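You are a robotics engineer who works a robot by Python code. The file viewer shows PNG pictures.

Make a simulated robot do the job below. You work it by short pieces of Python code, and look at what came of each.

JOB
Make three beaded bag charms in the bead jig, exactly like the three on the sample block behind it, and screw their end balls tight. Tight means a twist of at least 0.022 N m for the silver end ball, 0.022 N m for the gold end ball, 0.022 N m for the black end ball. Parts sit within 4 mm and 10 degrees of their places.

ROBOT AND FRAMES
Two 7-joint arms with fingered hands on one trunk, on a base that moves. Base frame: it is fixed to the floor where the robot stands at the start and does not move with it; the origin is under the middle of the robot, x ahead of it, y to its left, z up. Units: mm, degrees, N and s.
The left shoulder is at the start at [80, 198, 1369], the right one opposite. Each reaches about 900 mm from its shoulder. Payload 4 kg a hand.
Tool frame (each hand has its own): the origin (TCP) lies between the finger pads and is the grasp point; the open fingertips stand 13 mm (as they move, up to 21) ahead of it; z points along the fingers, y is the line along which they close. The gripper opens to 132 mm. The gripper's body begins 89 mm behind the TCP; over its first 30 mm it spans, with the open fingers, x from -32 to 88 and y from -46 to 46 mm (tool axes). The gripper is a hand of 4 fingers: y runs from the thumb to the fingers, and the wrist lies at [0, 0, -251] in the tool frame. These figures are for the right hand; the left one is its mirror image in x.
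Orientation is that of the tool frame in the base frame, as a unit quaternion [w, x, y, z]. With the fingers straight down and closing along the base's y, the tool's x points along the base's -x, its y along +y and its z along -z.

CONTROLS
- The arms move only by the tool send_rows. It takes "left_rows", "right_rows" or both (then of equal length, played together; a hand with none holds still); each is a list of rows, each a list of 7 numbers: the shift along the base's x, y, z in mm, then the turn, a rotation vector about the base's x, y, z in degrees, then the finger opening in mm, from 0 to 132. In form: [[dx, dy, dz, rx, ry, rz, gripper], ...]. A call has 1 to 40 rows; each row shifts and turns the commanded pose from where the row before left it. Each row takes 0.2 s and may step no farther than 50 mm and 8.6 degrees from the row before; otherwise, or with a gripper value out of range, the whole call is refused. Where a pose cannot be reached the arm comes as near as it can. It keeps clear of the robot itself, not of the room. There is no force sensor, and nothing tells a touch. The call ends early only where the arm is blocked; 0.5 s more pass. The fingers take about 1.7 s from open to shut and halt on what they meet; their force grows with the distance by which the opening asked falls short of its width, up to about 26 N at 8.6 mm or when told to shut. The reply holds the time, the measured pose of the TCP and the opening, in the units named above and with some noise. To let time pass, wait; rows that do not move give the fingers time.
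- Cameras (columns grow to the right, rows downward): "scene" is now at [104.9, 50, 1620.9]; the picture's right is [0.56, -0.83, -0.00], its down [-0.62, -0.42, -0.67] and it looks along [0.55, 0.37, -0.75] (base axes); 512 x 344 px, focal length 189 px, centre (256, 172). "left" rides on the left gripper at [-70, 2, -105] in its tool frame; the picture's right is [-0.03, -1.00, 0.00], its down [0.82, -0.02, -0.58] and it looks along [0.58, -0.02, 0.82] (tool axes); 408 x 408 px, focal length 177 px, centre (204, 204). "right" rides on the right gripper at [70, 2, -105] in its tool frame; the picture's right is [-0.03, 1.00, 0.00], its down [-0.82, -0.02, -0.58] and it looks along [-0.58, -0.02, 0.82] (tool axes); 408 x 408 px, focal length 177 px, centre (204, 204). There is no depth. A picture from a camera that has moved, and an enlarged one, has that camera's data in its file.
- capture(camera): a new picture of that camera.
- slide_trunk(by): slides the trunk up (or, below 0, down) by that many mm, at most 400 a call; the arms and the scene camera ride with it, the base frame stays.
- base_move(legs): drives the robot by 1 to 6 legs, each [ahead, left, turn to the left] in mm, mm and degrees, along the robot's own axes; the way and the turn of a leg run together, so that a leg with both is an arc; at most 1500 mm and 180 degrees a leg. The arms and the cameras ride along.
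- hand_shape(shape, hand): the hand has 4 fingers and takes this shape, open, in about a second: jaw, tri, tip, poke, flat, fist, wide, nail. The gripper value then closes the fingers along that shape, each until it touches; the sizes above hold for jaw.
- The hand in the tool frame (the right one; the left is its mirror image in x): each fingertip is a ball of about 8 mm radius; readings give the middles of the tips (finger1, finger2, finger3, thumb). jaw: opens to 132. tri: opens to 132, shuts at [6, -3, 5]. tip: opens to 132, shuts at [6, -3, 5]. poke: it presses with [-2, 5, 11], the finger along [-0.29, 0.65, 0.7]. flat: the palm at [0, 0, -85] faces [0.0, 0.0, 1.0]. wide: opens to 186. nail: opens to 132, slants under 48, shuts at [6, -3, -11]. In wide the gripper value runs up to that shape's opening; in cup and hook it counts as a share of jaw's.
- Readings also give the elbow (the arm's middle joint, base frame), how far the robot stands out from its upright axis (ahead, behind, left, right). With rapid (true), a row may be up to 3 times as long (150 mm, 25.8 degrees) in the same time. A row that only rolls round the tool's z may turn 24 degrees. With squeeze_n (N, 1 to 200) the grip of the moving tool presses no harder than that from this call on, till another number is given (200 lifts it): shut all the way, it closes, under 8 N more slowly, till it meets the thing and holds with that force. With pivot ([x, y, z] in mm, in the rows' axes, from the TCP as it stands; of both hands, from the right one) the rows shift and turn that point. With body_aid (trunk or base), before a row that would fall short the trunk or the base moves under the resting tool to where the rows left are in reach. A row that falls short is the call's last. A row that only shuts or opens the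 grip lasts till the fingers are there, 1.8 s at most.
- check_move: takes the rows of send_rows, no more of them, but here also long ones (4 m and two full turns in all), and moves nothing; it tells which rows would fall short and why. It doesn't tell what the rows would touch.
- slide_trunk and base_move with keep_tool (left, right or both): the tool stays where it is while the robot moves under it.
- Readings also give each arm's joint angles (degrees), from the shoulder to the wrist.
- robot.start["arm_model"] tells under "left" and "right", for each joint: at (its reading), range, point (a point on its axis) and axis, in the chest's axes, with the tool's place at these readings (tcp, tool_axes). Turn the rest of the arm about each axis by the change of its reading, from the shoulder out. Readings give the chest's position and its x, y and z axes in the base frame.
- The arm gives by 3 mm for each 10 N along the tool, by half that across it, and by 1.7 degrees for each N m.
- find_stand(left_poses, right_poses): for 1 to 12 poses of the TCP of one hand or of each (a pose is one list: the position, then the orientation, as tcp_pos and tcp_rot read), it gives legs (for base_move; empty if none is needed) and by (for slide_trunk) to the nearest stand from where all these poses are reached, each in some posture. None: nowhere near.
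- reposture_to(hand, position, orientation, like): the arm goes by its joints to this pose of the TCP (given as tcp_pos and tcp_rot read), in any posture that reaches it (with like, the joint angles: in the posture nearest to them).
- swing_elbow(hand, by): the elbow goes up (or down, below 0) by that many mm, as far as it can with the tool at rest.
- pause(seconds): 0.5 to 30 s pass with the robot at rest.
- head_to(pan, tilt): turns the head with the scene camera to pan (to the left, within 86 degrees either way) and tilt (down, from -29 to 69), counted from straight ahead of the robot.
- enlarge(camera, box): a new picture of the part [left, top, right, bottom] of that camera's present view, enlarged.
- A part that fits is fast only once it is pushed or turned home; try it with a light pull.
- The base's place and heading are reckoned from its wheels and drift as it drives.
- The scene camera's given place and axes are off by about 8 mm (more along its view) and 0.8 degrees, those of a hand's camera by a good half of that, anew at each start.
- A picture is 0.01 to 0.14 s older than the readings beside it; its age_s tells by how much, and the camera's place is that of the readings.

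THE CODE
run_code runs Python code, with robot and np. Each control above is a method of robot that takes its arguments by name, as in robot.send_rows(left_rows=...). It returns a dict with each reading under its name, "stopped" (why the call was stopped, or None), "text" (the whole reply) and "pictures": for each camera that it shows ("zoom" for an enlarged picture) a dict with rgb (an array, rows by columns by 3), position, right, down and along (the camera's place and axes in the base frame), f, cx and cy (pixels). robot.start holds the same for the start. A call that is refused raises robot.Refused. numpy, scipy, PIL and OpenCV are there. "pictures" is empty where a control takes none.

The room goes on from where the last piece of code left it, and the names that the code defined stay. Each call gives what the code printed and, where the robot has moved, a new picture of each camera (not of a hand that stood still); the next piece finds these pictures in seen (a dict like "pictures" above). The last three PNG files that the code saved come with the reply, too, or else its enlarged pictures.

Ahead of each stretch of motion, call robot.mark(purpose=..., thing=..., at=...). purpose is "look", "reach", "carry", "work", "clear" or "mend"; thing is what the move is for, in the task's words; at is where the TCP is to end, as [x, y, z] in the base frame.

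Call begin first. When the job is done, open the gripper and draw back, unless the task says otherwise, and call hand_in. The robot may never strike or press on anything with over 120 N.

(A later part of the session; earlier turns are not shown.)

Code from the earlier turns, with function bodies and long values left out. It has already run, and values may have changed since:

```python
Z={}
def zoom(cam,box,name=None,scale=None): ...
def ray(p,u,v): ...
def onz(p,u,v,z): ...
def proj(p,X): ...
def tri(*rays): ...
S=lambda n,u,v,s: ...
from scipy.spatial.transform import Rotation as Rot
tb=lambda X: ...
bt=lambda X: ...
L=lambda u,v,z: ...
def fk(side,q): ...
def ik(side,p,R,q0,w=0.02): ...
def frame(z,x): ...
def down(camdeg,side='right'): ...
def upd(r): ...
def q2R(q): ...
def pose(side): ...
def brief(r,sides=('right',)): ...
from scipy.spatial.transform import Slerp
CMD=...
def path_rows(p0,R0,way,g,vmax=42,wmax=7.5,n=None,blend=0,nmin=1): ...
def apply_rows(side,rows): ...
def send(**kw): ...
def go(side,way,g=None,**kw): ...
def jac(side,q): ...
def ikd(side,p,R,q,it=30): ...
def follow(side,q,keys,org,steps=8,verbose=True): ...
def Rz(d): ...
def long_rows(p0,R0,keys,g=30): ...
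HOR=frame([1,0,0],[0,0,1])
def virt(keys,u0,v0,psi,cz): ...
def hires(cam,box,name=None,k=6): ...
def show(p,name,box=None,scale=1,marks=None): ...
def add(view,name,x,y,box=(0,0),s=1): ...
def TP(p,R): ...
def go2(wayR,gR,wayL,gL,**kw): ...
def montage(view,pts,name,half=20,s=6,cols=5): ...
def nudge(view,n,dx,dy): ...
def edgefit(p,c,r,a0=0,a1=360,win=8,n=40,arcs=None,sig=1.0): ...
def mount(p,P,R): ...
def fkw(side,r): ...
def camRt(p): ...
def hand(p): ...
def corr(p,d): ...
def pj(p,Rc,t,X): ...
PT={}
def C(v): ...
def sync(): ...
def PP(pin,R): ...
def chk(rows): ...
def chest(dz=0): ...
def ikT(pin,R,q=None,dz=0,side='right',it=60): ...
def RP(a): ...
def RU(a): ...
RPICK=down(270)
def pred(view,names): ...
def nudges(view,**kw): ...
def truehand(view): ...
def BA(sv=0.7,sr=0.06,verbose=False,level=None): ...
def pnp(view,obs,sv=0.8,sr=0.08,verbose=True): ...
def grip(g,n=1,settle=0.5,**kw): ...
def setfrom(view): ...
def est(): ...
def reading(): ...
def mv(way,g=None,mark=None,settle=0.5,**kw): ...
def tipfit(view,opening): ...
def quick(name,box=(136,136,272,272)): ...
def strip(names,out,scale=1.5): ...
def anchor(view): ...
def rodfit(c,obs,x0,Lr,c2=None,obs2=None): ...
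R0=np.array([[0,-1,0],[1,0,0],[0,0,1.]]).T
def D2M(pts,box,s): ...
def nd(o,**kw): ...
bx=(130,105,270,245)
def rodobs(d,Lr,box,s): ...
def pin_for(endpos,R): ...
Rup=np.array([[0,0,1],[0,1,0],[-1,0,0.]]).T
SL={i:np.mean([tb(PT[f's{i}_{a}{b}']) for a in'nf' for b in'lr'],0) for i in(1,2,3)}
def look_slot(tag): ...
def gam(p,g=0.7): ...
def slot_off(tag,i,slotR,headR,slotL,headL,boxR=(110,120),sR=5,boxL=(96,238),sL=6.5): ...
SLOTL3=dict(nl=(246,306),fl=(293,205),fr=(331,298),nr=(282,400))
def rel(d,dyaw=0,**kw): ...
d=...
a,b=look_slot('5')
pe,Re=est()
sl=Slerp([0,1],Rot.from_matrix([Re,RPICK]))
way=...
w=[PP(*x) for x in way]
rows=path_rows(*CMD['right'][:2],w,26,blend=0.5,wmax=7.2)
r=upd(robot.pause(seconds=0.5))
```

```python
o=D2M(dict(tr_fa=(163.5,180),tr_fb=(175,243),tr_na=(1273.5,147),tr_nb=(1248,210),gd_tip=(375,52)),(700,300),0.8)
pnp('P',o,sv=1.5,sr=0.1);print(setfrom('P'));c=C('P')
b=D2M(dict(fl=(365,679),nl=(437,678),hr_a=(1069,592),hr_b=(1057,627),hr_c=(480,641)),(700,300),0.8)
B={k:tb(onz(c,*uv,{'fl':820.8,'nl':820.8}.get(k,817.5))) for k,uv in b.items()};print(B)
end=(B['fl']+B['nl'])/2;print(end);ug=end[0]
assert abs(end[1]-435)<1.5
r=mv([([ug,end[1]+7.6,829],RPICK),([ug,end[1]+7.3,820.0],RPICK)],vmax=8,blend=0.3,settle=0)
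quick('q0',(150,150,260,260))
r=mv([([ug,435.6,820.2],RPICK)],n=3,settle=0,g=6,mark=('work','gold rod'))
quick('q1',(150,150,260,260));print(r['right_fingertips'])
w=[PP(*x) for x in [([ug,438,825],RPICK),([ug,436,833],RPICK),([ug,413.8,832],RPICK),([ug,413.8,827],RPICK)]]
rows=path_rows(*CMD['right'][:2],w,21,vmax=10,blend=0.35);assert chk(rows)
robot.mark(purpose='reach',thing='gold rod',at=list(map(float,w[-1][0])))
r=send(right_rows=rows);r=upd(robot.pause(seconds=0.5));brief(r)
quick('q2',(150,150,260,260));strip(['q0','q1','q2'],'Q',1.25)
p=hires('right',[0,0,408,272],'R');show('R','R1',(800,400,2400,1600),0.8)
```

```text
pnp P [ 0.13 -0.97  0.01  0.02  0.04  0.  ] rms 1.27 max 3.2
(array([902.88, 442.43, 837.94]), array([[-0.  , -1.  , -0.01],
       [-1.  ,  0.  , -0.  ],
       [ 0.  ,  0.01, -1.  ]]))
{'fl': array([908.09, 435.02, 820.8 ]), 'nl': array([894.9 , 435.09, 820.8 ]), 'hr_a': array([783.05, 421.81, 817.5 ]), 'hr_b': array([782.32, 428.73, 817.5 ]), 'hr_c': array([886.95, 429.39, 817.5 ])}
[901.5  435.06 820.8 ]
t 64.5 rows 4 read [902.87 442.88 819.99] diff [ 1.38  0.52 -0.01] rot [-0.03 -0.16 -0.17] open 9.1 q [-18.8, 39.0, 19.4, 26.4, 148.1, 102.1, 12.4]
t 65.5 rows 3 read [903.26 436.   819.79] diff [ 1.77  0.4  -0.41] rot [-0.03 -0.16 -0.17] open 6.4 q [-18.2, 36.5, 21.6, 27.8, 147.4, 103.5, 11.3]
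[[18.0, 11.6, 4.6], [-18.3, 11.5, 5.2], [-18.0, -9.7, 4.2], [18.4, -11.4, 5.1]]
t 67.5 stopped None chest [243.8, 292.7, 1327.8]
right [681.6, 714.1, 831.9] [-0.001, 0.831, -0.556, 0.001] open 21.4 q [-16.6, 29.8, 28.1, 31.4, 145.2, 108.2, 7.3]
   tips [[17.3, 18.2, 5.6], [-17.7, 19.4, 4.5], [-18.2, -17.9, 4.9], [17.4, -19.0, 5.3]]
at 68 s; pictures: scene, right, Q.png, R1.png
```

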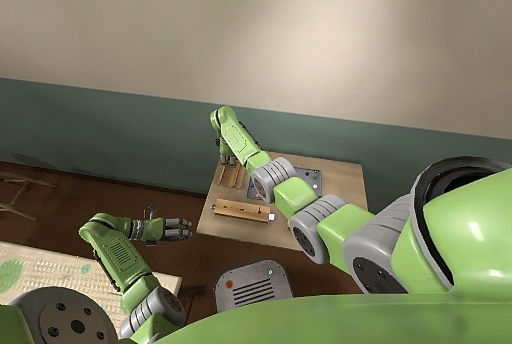

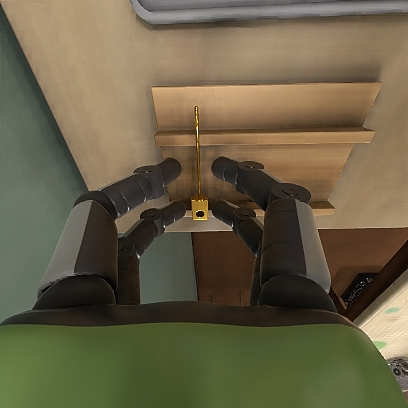

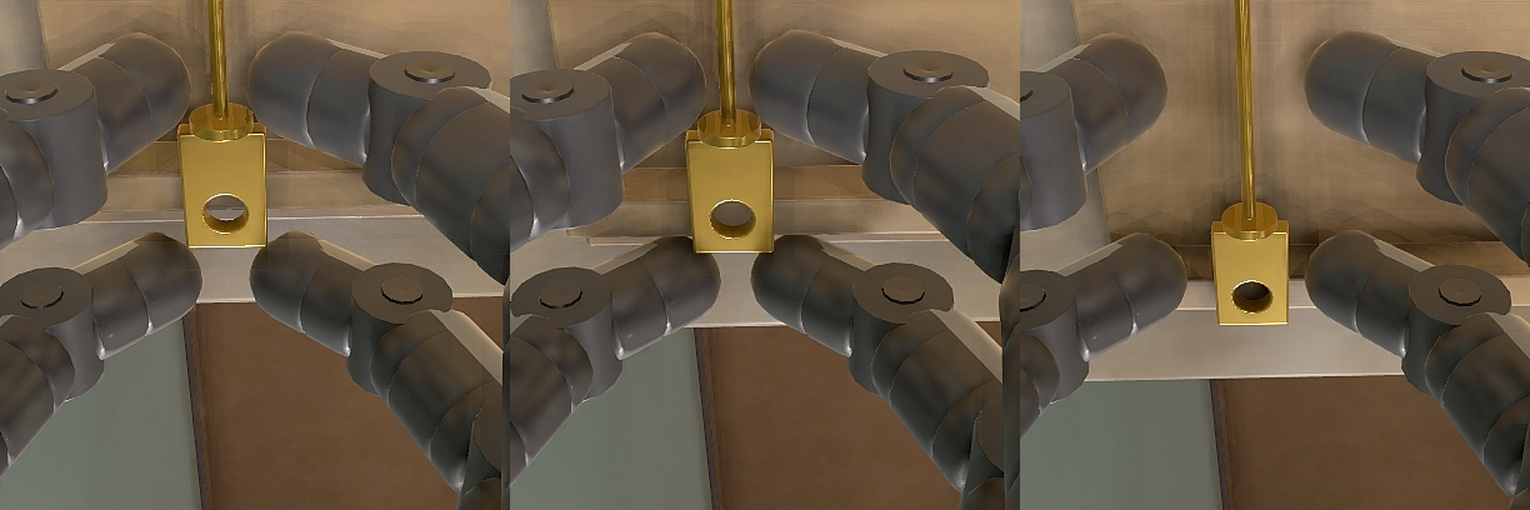

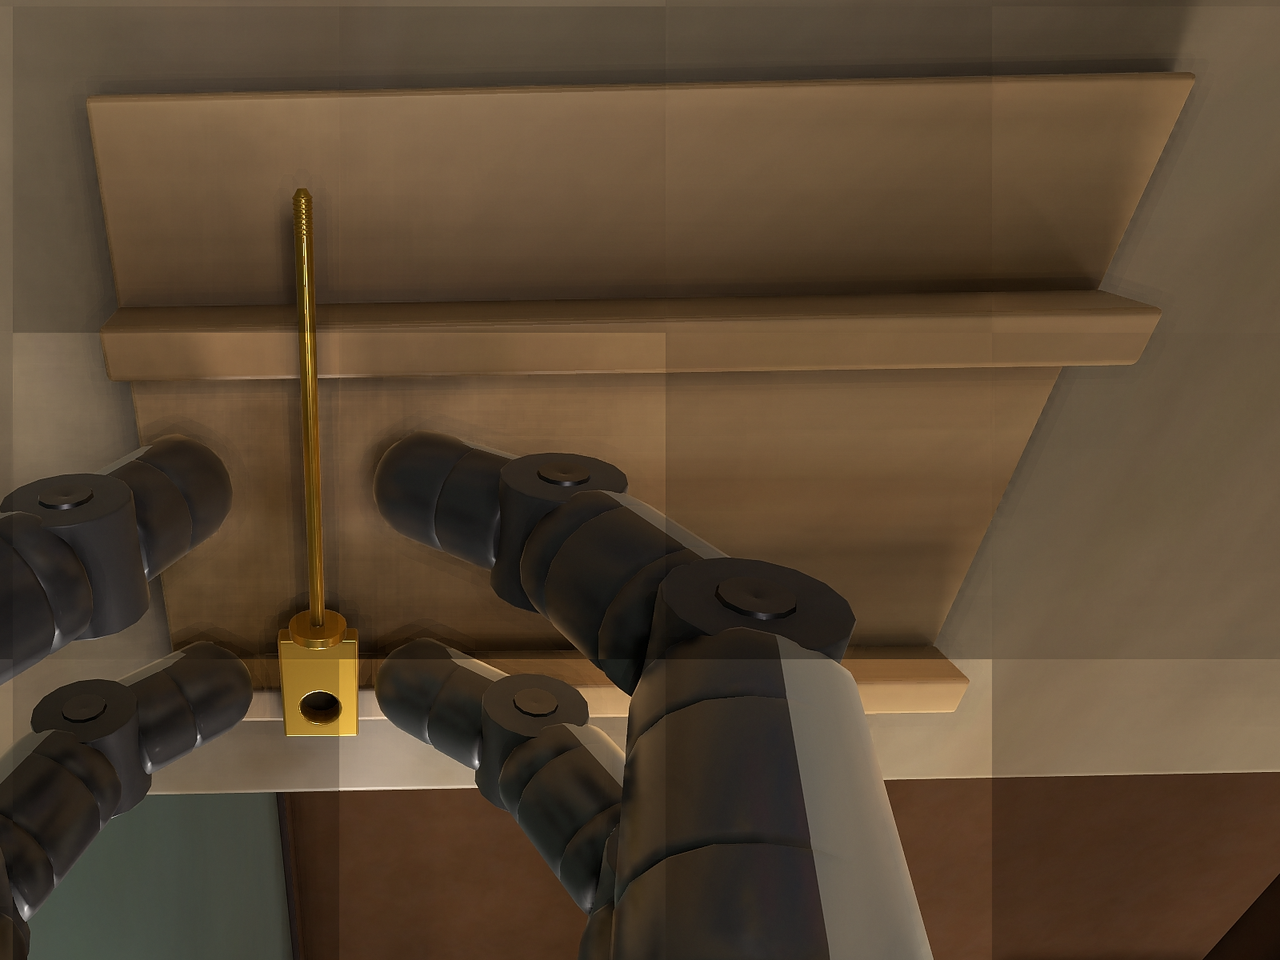

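```python
PT['hr_a']=bt([783.05,421.8,817.5]);PT['hr_b']=bt([782.3,428.7,817.5])
o=D2M(dict(tr_fa=(103,329),tr_fb=(109,378),tr_na=(1160,311),tr_nb=(1135,362),hr_a=(968,681),hr_b=(954,710)),(800,400),0.8)
pnp('R',o,sv=1.5,sr=0.1);print(setfrom('R')[0]);c=C('R')
b=D2M(dict(tip=(302,190),fl=(287,734),nl=(357,734),fr=(281,642),nr=(356,641)),(800,400),0.8)
B={k:tb(onz(c,*uv,{'tip':818.9}.get(k,820.8))) for k,uv in b.items()};print(B)
for k in('tip','fl','nl'):PT['g_'+k]=bt(B[k])
ug=(B['fr'][0]+B['nr'][0])/2;vg=min(414.2,(B['fr'][1]+B['nr'][1])/2+3.6);print(ug,vg)
r=mv([([ug,vg,819.1],RPICK)],n=3,g=18)
p=hires('right',[68,68,408,272],'S');anchor('S')
o=pred('S',['tr_na','tr_nb','tr_fa','tr_fb','g_tip','g_fl','g_nl']);OBSL=o;montage('S',o,'mL',cols=4);show('S','L1',(408,408,1224,1224))
```

```text
pnp R [ 1.07  0.21  0.12 -0.06  0.1  -0.49] rms 1.25 max 3.0
[902.43 415.51 826.75]
{'tip': array([902.04, 341.23, 818.9 ]), 'fl': array([907.95, 431.02, 820.8 ]), 'nl': array([894.8 , 431.08, 820.8 ]), 'fr': array([908.05, 410.18, 820.8 ]), 'nr': array([895.01, 410.05, 820.8 ])}
901.5316987253334 413.71129603660734
t 69.0 rows 3 read [902.37 411.99 816.73] diff [ 0.84 -1.73 -2.37] rot [-0.22  0.13 -0.27] open 19.2 q [-16.4, 30.3, 26.8, 31.0, 145.9, 107.0, 7.7]
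at 69 s; pictures: scene, right, mL.png, L1.png
```

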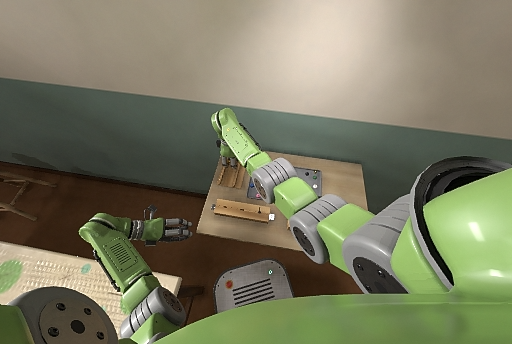

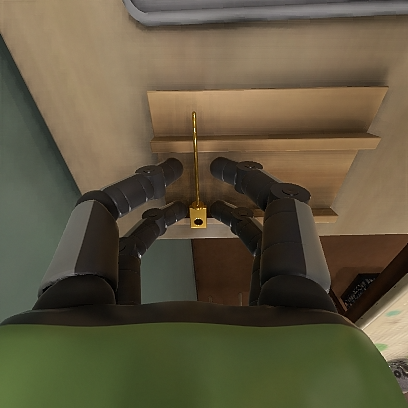

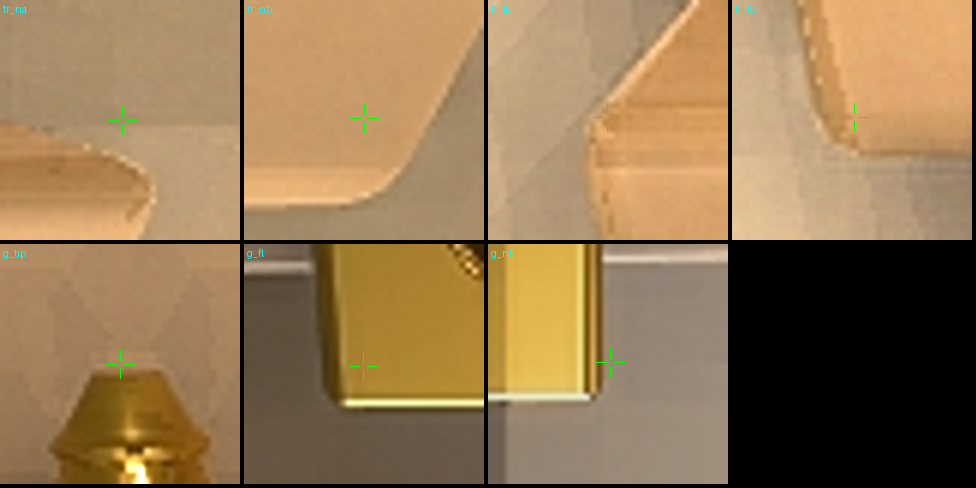

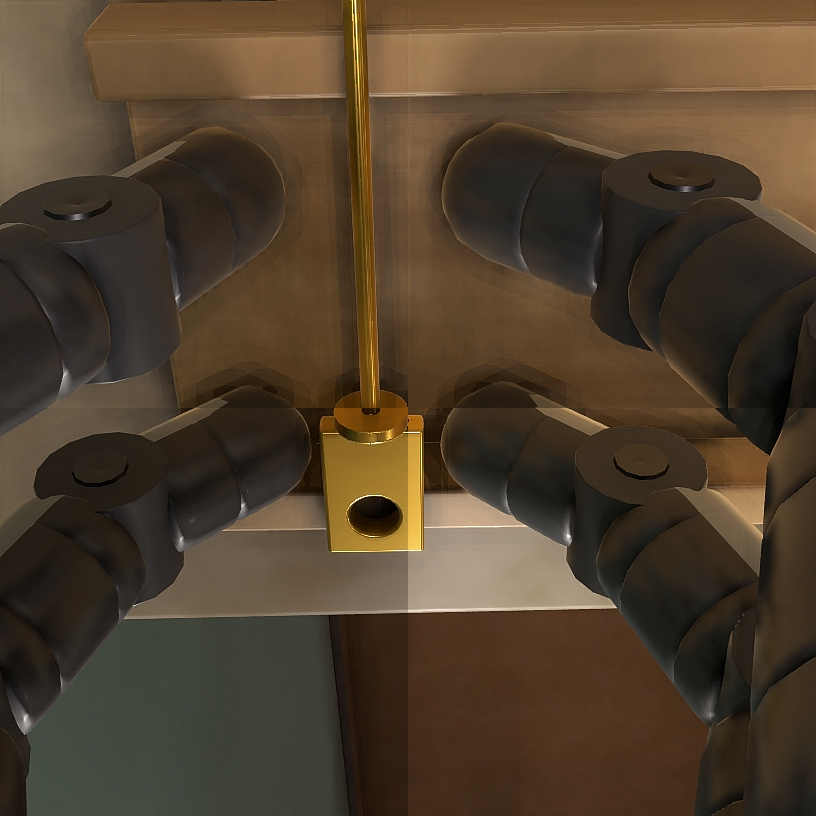

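```python
o=nd(OBSL,tr_na=(18,72),tr_nb=(20,68),tr_fa=(-10,25),tr_fb=(-10,25),g_tip=(5,10),g_fl=(-22,36),g_nl=(-20,34))
pnp('S',o,sv=2,sr=0.15);pe,Re=setfrom('S');print(pe)
P,R=truehand('S')
for n in('g_tip','g_fl','g_nl'): print(n,R.T@(PT[n]-P))
print(np.degrees(Rot.from_matrix(Re@RPICK.T).as_rotvec()))
```

```text
pnp S [ 0.03 -0.25 -0.05 -0.03  0.09 -0.63] rms 0.84 max 2.5
[901.23 413.46 818.09]
g_tip [54.23 -0.41  4.29]
g_fl [-35.52  -6.83   2.28]
g_nl [-35.66   6.33   2.26]
[-0.08 -0.06  0.32]
at 69 s; pictures: none, as the robot has not moved
```

```python
r=mv([(pe+[0.25,0.5,0.8],Re)],settle=0)
r=grip(10.5,settle=0,squeeze_n=6);quick('q0',bx)
pe,Re=est()
r=mv([(pe+[0,0,5],Re)],n=2,settle=0,mark=('carry','gold rod'));quick('q1',bx);print(r['right_fingertips'])
strip(['q0','q1'],'Q',1.6)
```

```text
t 69.5 rows 1 read [904.21 413.06 818.84] diff [ 2.74 -0.9  -0.05] rot [-0.11  0.35 -0.59] open 19.2 q [-16.3, 30.7, 26.6, 30.7, 145.9, 107.2, 7.5]
t 70.8 open 11.5 [[18.2, 14.2, 5.0], [-18.1, 14.3, 5.6], [-17.9, -13.8, 5.2], [18.3, -13.9, 5.0]]
t 71.7 rows 2 read [903.87 412.96 823.57] diff [ 2.39 -1.   -0.32] rot [-0.02  0.41 -0.33] open 10.6 q [-16.4, 30.2, 27.7, 31.1, 145.3, 108.4, 7.0]
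[[18.0, 13.1, 5.4], [-18.1, 14.3, 5.6], [-17.6, -14.2, 5.9], [18.1, -13.6, 5.1]]
at 72 s; pictures: scene, right, Q.png
```

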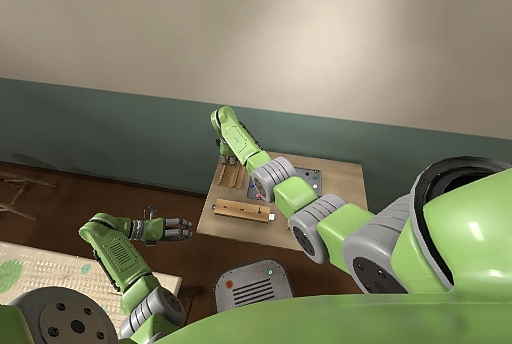

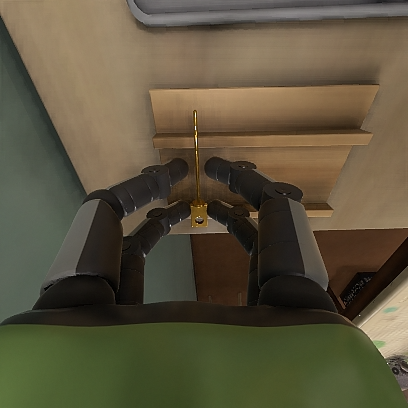

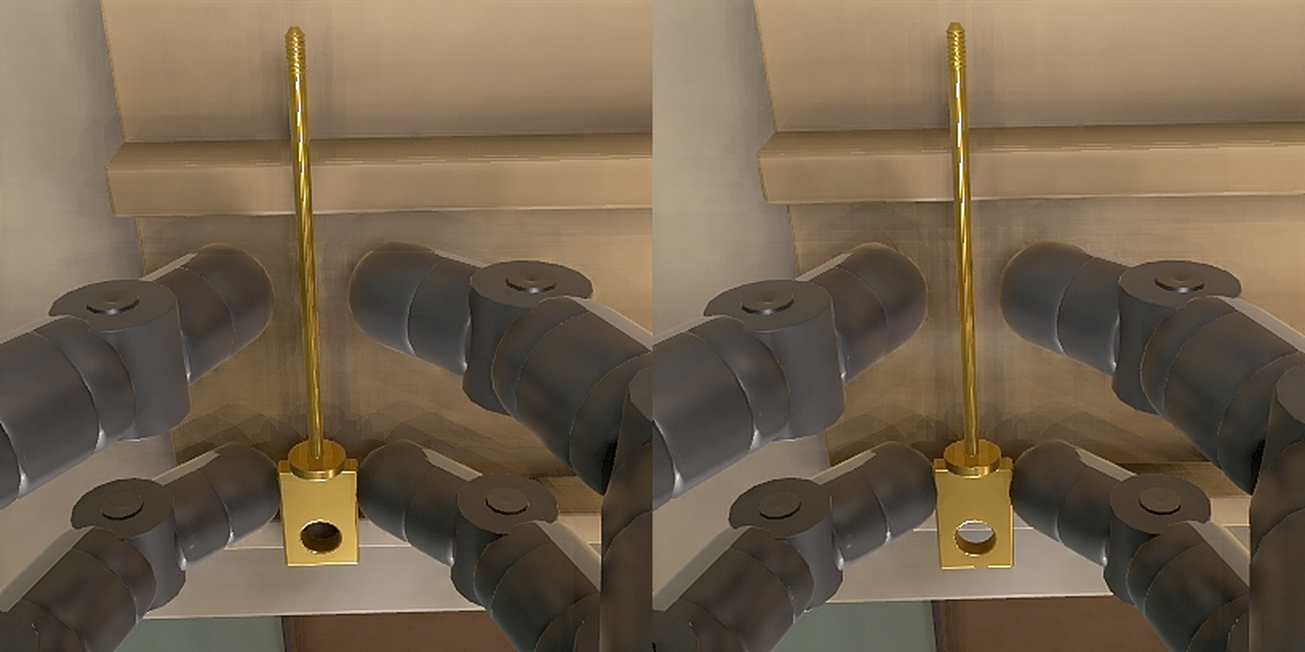

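```python
pe,Re=est()
r=mv([(pe+[0,0,-5],Re)],n=2,settle=0,mark=('mend','gold rod'));quick('q0',bx)
r=grip(7,settle=0,squeeze_n=6);quick('q1',bx)
strip(['q0','q1'],'Q',1.6)
```

```text
t 72.7 rows 2 read [902.61 413.16 820.11] diff [ 1.13 -0.79  1.22] rot [-0.21  0.28 -0.49] open 11.3 q [-16.4, 30.6, 26.7, 30.9, 145.8, 107.3, 7.5]
t 73.2 open 10.6 [[18.3, 7.3, 3.3], [-18.5, 13.5, 5.0], [-18.8, -13.3, 5.0], [17.7, -9.2, 3.2]]
at 73 s; pictures: scene, right, Q.png
```

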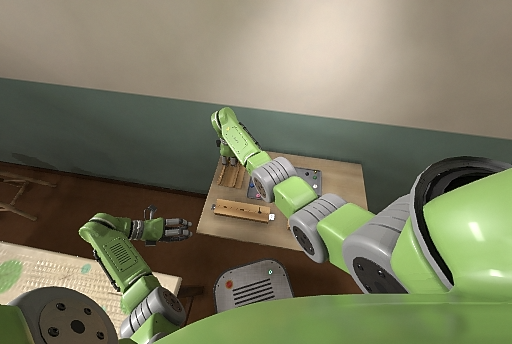

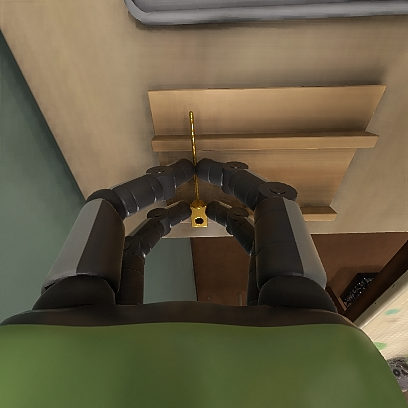

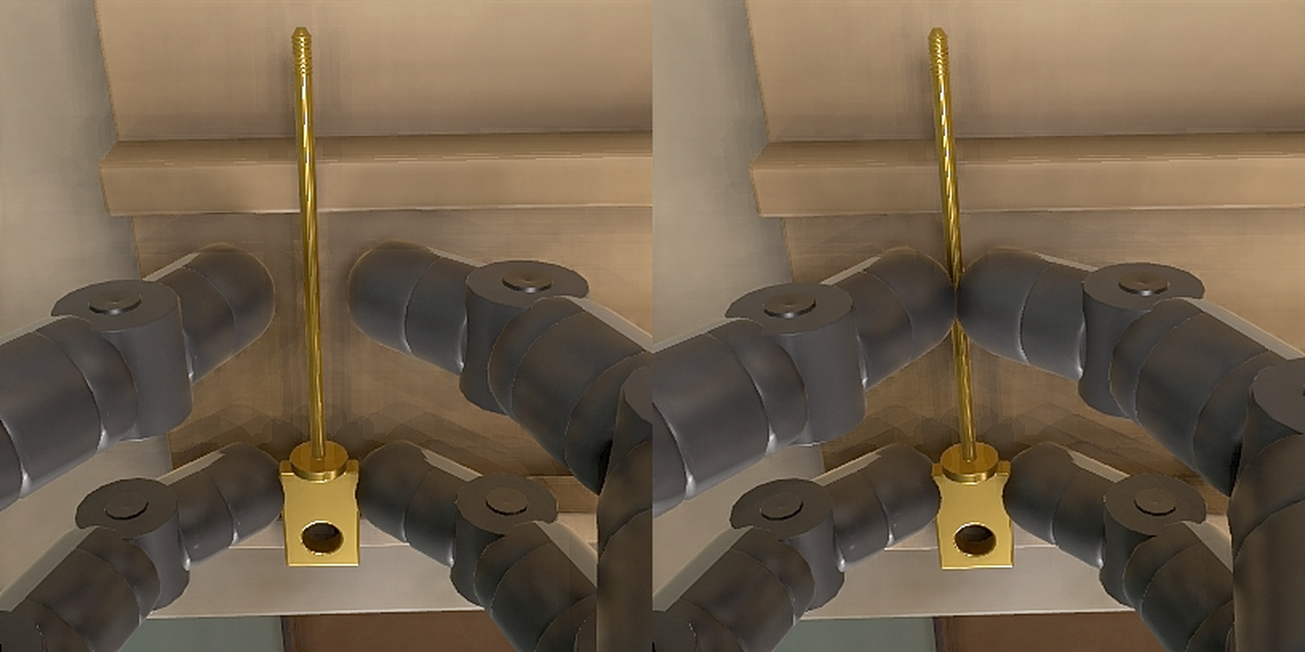

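```python
pe,Re=est()
r=mv([(pe+[0,0,6],Re),(pe+[-2,-1,24],Re)],n=5,settle=0.5,mark=('carry','gold rod'));print(r['right_fingertips'])
p=hires('right',[136,68,272,272],'M3');anchor('M3');show('M3','M1',(100,200,700,1050),1.5)
```

```text
t 75.2 rows 5 read [901.02 412.53 843.65] diff [ 1.55 -0.43  0.76] rot [-0.08  0.51 -0.49] open 7.4 q [-16.5, 27.7, 32.0, 32.5, 142.9, 113.1, 4.7]
[[18.0, 10.7, 4.9], [-18.6, 14.4, 5.4], [-18.0, -13.5, 6.1], [18.3, -12.0, 5.2]]
at 75 s; pictures: scene, right, M1.png
```

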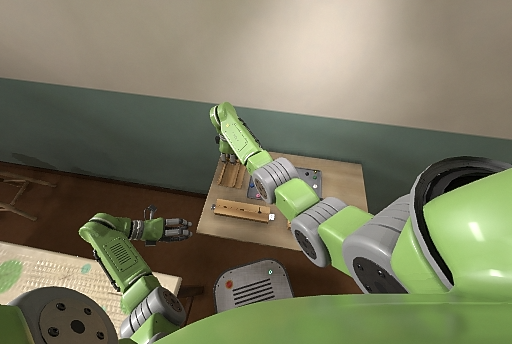

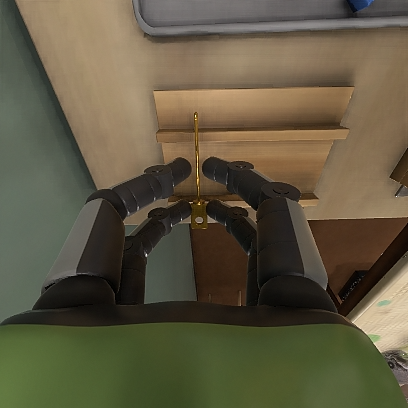

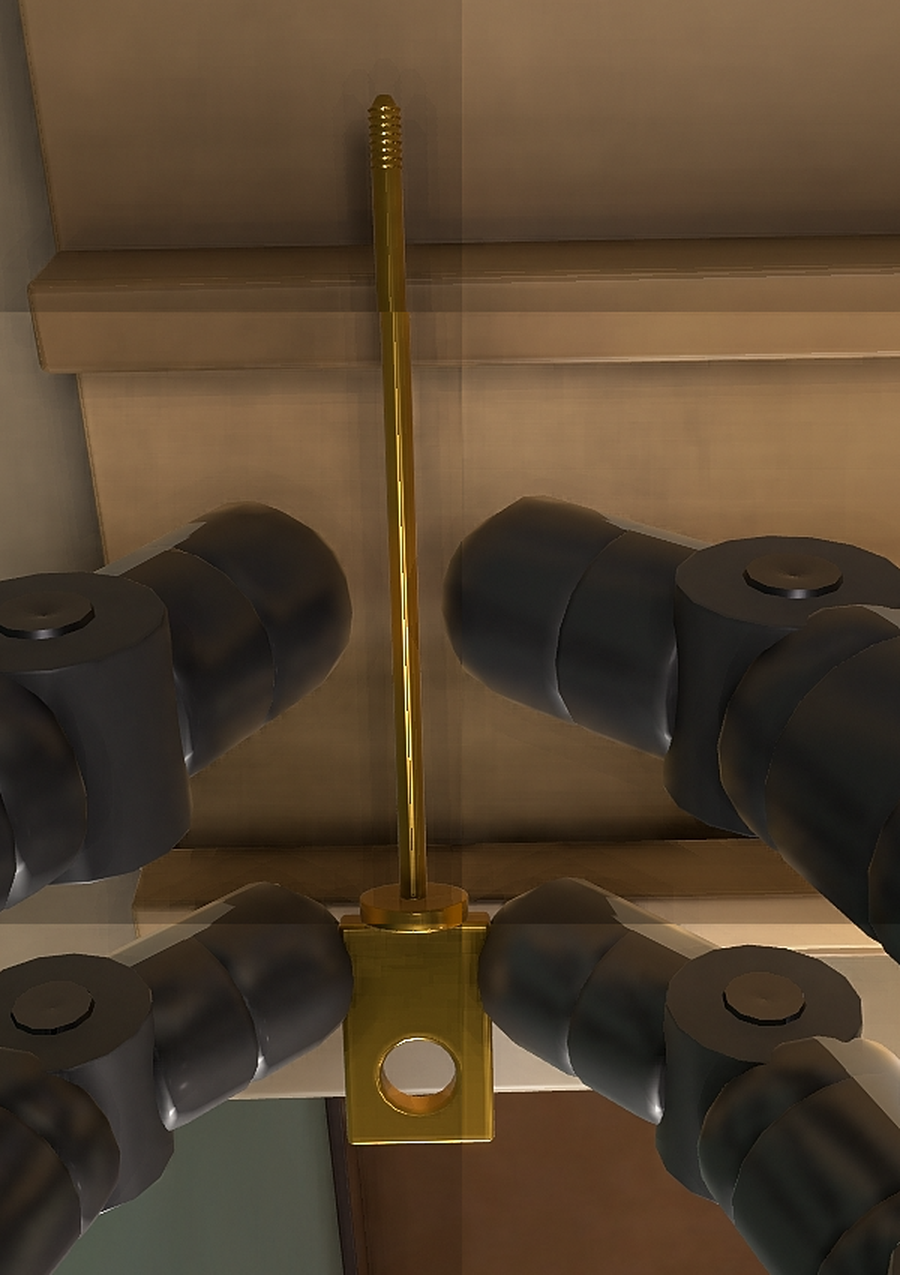

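```python
def rodobs(d,Lr,box,s):
    M=dict(tip=(Lr,0,0),a=(0,6.7,1.8),b=(0,-6.7,1.8),eye=(6.7,0,2),base=(23.6,0,0),sa=(21.1,6.7,1.8),sb=(21.1,-6.7,1.8))
    return [(M[k],(box[0]+x/s,box[1]+y/s)) for k,(x,y) in d.items()]
c=C('M3');pe,Re=est()
o,R=rodfit(c,rodobs(dict(tip=(384,97),a=(349,1142),b=(493,1140),eye=(419,1076),base=(413,897),sa=(343,929),sb=(488,927)),89.8,(100,200),1.5),(pe+[0,17.5,0],R0),89.8)
print(pe,'z of axis over rail',[(o+R[:,0]*(v-o[1])/R[1,0])[2] for v in(358,365)])
r=upd(robot.pause(seconds=0.5));print(r['right_opening'],r['right_fingertips'])
```

```text
rod fit rms 0.67 end [898.94 429.49 845.95] axis [ 0.02 -0.95 -0.31] width [ 1.    0.02 -0.01] tip [900.54 344.2  817.89] sd [0.09 0.24 0.39 1.65 0.63 0.33]
[899.48 412.96 842.89] z of axis over rail [np.float64(822.4346573185733), np.float64(824.7375051436467)]
7.5 [[18.0, 10.7, 4.9], [-17.6, 13.3, 5.7], [-18.0, -13.5, 6.1], [18.3, -12.0, 5.2]]
at 76 s; pictures: scene
```

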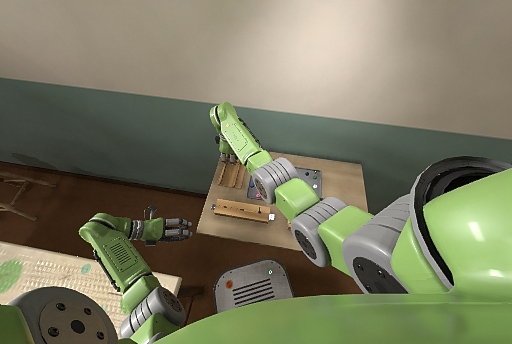

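```python
show(gam(Z['M3']),'M1',(280,760,480,980),5);show(gam(Z['M2']),'M2',(280,760,480,980),5)
a=zoom('scene',[205,140,265,180],'sc',2)
```

```text
at 76 s; pictures: M1.png, M2.png, sc.png
```

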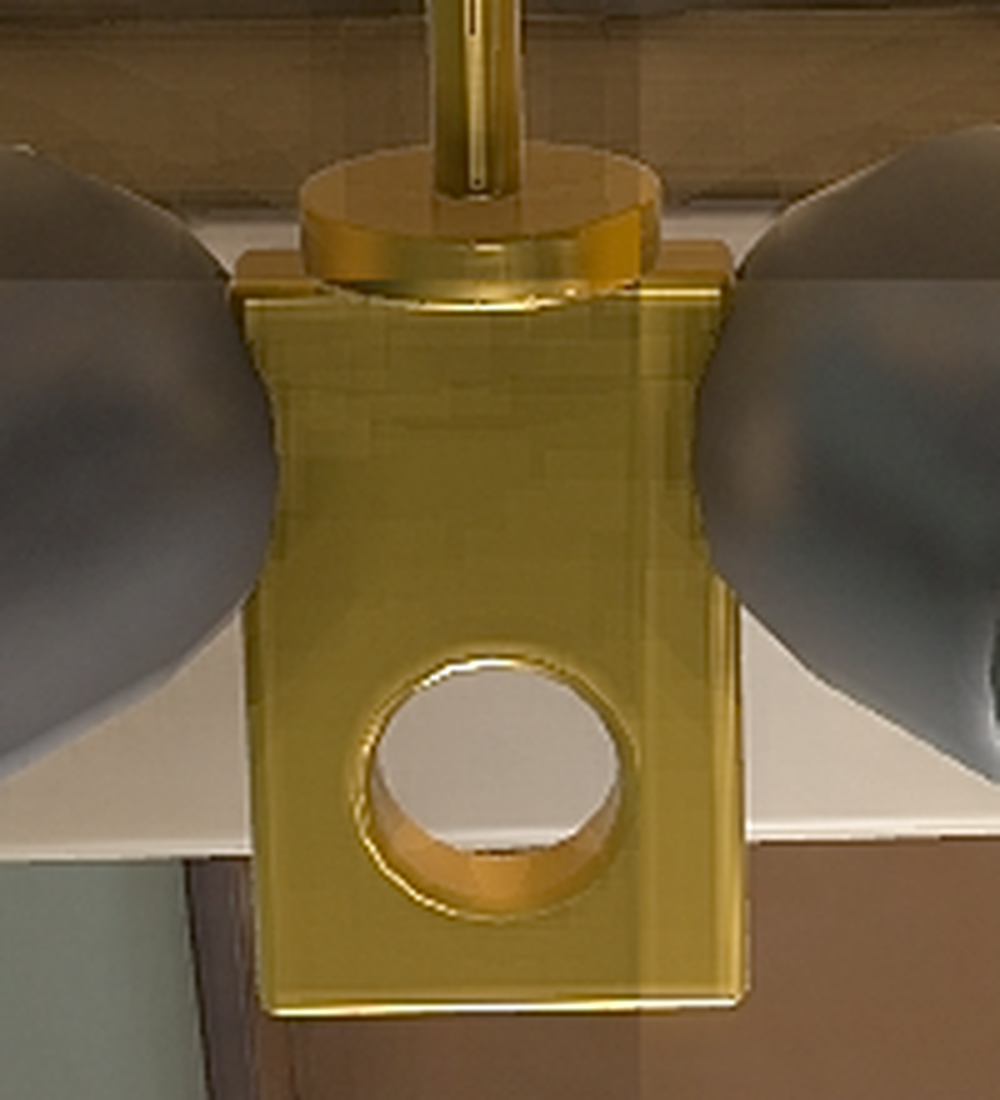

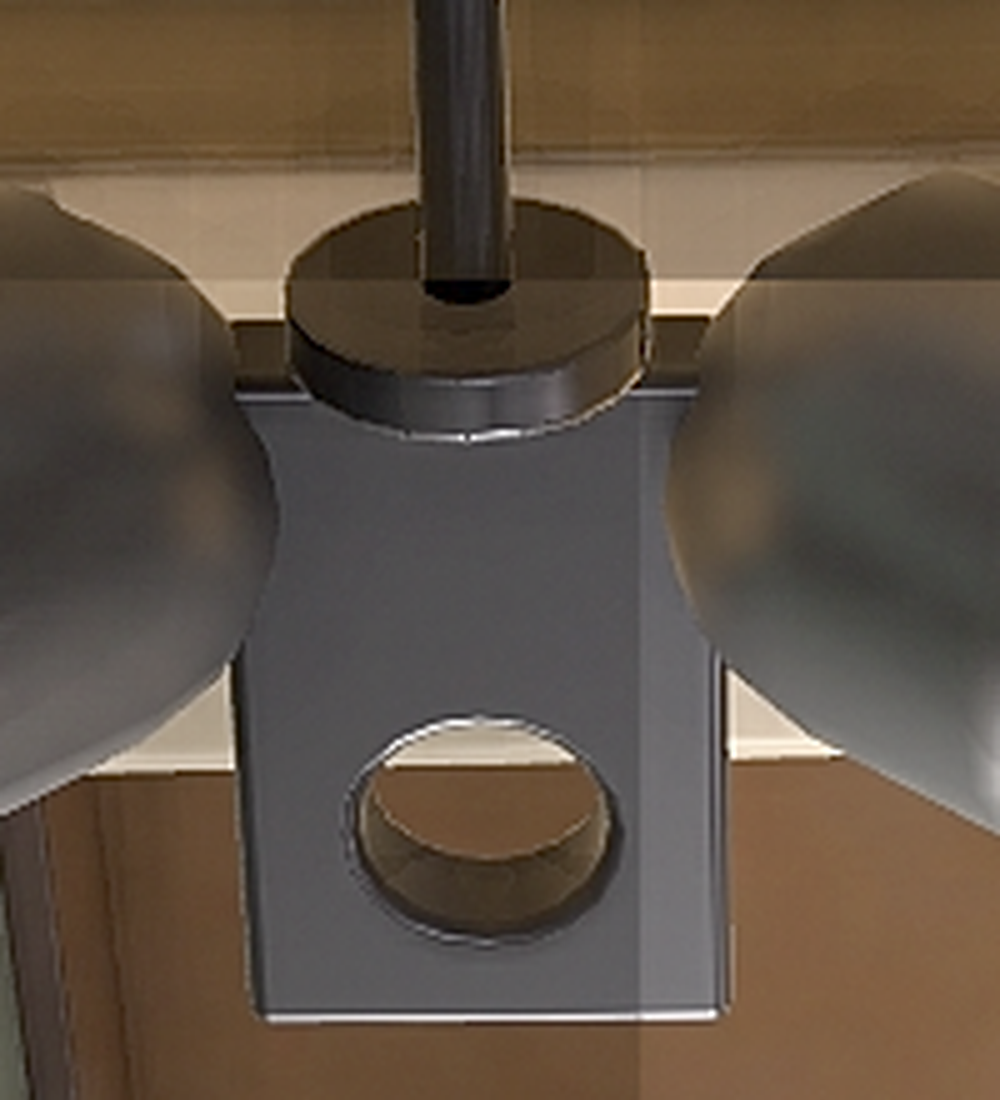

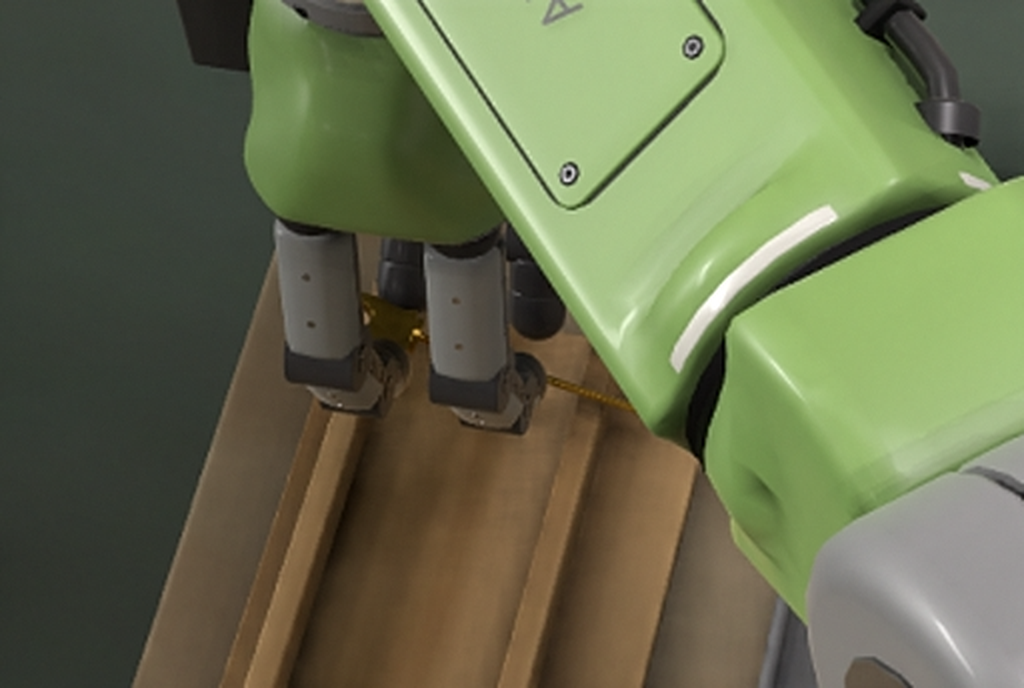

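```python
pe,Re=est()
r=mv([(pe+[2,1,-17],Re),(pe+[2,1,-24.3],Re)],n=5,settle=0,mark=('mend','gold rod'));quick('q0',bx);print(r['right_fingertips'])
r=grip(3.9,settle=0.5);quick('q1',bx)
strip(['q0','q1'],'Q',1.6)
```

```text
t 77.5 rows 5 read [902.34 412.97 820.04] diff [ 0.86 -0.98  1.45] rot [-0.11  0.35 -0.59] open 7.8 q [-16.5, 30.4, 26.6, 31.3, 145.7, 107.6, 7.5]
[[18.0, 10.7, 4.9], [-17.6, 13.3, 5.7], [-18.2, -12.5, 4.5], [18.3, -12.0, 5.2]]
t 78.1 open 7.1 [[17.5, 7.1, 2.9], [-17.6, 12.4, 5.2], [-18.2, -12.5, 4.5], [17.1, -7.5, 3.9]]
t 78.6 open 7.2 [[17.5, 7.1, 2.9], [-19.0, 12.2, 4.6], [-18.2, -12.5, 4.5], [17.1, -7.5, 3.9]]
at 79 s; pictures: scene, right, Q.png
```

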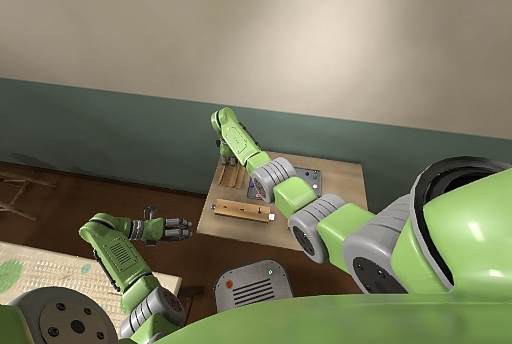

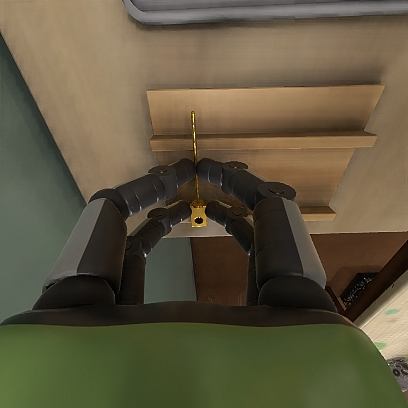

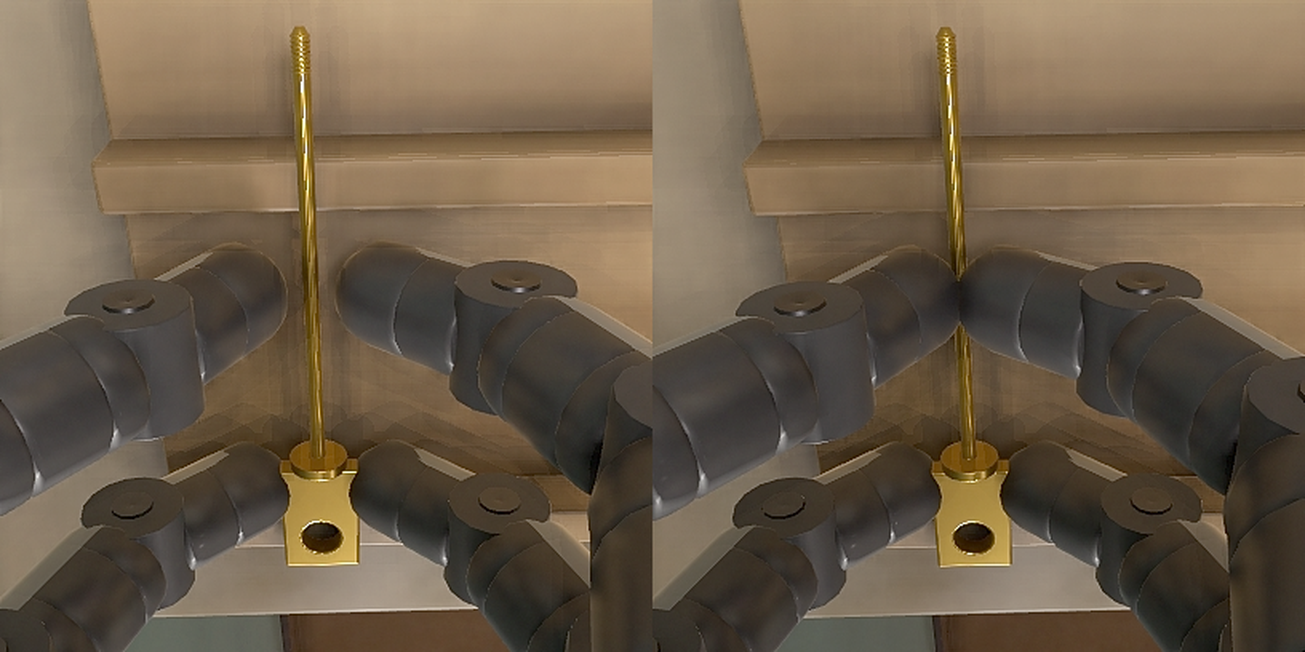

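```python
pe,Re=est()
r=mv([(pe+[0,0,12],Re)],n=4,settle=0.5,mark=('carry','gold rod'));print(r['right_fingertips'])
p=hires('right',[136,68,272,272],'M4');anchor('M4');show('M4','M1',(100,200,700,1050),1.5)
```

```text
t 80.4 rows 4 read [902.53 412.87 830.37] diff [ 1.05 -1.09 -0.22] rot [-0.02  0.41 -0.33] open 6.9 q [-16.4, 29.4, 28.8, 31.9, 144.5, 110.1, 6.2]
[[17.9, 5.5, 2.8], [-17.5, 13.3, 4.7], [-18.2, -12.5, 4.5], [17.1, -7.5, 3.9]]
at 80 s; pictures: scene, right, M1.png
```

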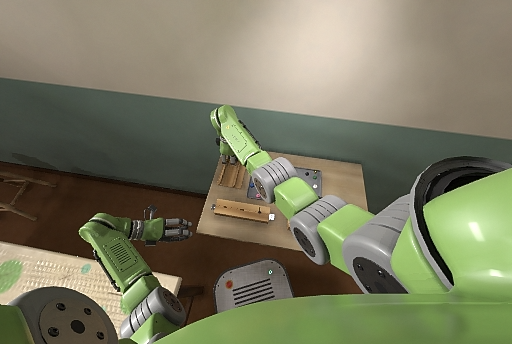

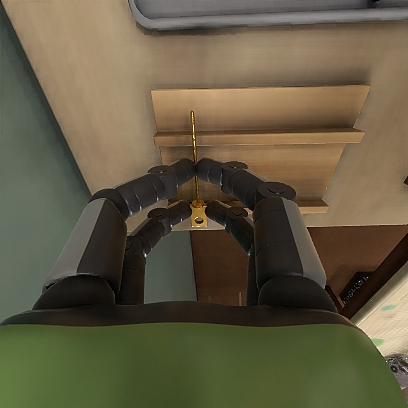

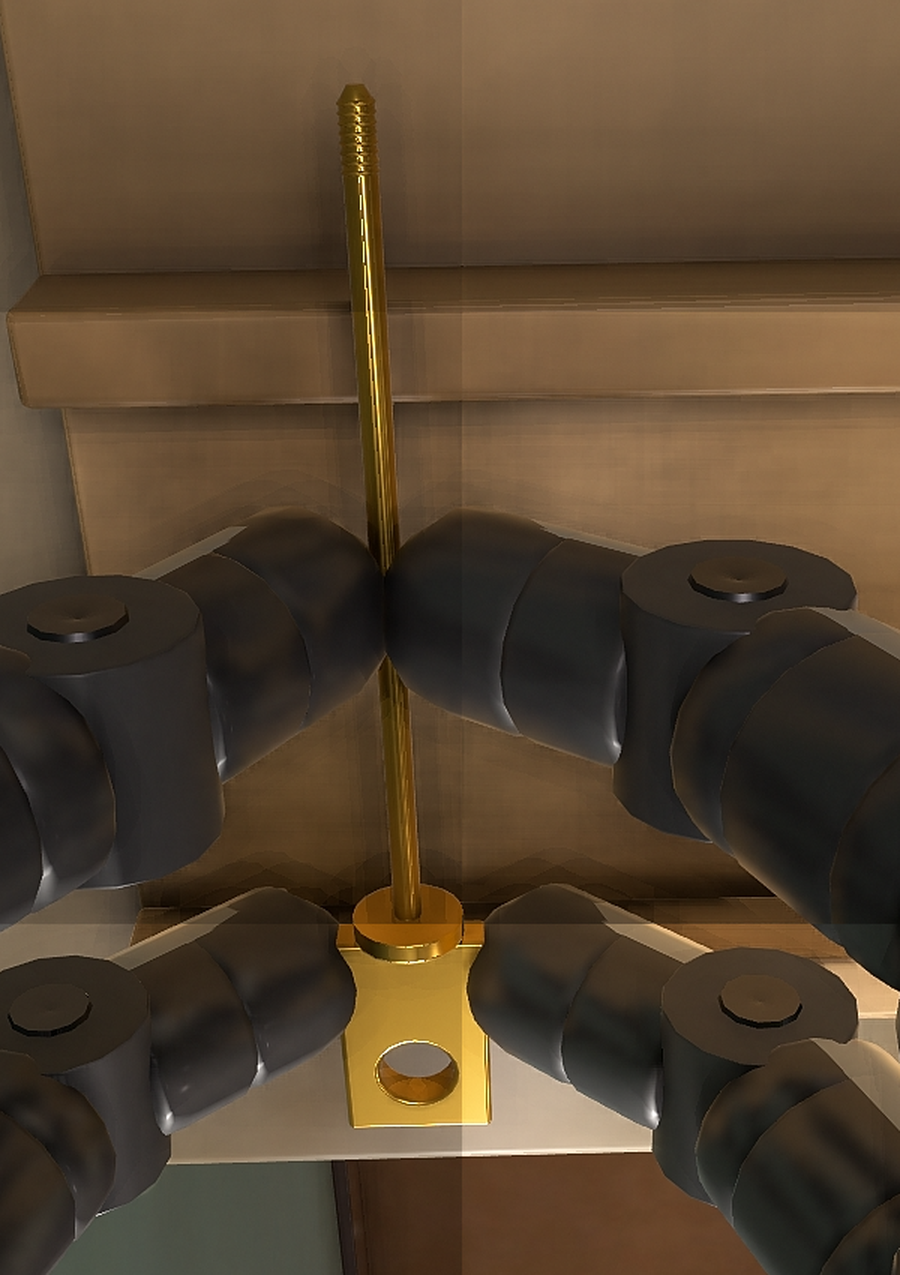

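```python
c=C('M4');pe,Re=est()
o,R=rodfit(c,rodobs(dict(tip=(356,86),a=(353,1126),b=(489,1123),eye=(417,1073),base=(407,915),sa=(339,947),sb=(481,945)),89.8,(100,200),1.5),(pe+[0,17.5,0],R0),89.8)
rod_o=Re.T@(o-pe);rod_R=Re.T@R;print('in hand',rod_o,rod_R)
def upright(rod_R,lean=1.5,yaw=0.75):
    """hand orientation that stands the rod up, leaning 'lean' degrees away from the robot"""
    Rw=Rz(yaw)@Rot.from_euler('y',lean,degrees=True).as_matrix()@Rup
    return Rw@rod_R.T
tilt=np.degrees(np.arcsin(rod_R[2,0]));print('tilt',tilt)
RPUT=upright(rod_R,lean=float(np.clip(tilt-2,0,3)));print(np.degrees(Rot.from_matrix(RPUT@HOR.T).as_rotvec()))
tg=pin_for(SL[2]+[0,0,7],RPUT);print(tg)
sl=Slerp([0,1],Rot.from_matrix([Re,RPUT]))
way=[([885,405,885],sl(0.05).as_matrix()),([715,315,900],sl(0.87).as_matrix()),(tg+[0,0,18],RPUT),(tg,RPUT)]
r=mv(way,blend=1.0,mark=('carry','gold rod'),wmax=7)
print(r['right_fingertips'])
def look_slot(tag,boxL=(286,70,354,138)):
    a=robot.enlarge(camera='right',box=[167,200,235,268])['pictures']['zoom'];a['cam']='right';Z['R'+tag]=a
    b=robot.enlarge(camera='left',box=list(boxL))['pictures']['zoom'];b['cam']='left';Z['L'+tag]=b
    return a,b
a,b=look_slot('1');show(gam(a),'N1',(110,120,310,300),5);show(gam(b),'LN1',(60,150,220,270),6.5)
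p=hires('left',[272,68,408,136],'LN3');show('LN3','LN2',scale=1.3)
```

```text
rod fit rms 1.08 end [901.16 431.32 829.77] axis [ 0.02 -1.   -0.02] width [ 1.    0.03 -0.01] tip [903.39 341.57 828.18] sd [0.07 0.16 0.17 0.99 0.63 0.1 ]
in hand [-17.37   0.22   0.8 ] [[ 1.   -0.02  0.02]
 [-0.02 -1.   -0.02]
 [ 0.02  0.02 -1.  ]]
tilt 1.0955130748949236
[ 1.12 -1.08  1.64]
[678.99 298.72 851.81]
t 85.2 rows 20 read [679.06 297.72 852.49] diff [ 0.08 -1.    0.68] rot [ 0.61  0.25 -0.48] open 6.5 q [-79.5, -29.6, 53.9, 37.3, 50.0, 128.0, -15.0]
[[18.0, 3.9, 3.0], [-17.5, 13.3, 4.7], [-18.2, -12.5, 4.5], [18.5, -6.3, 3.1]]
at 85 s; pictures: scene, right, N1.png, LN1.png, LN2.png
```

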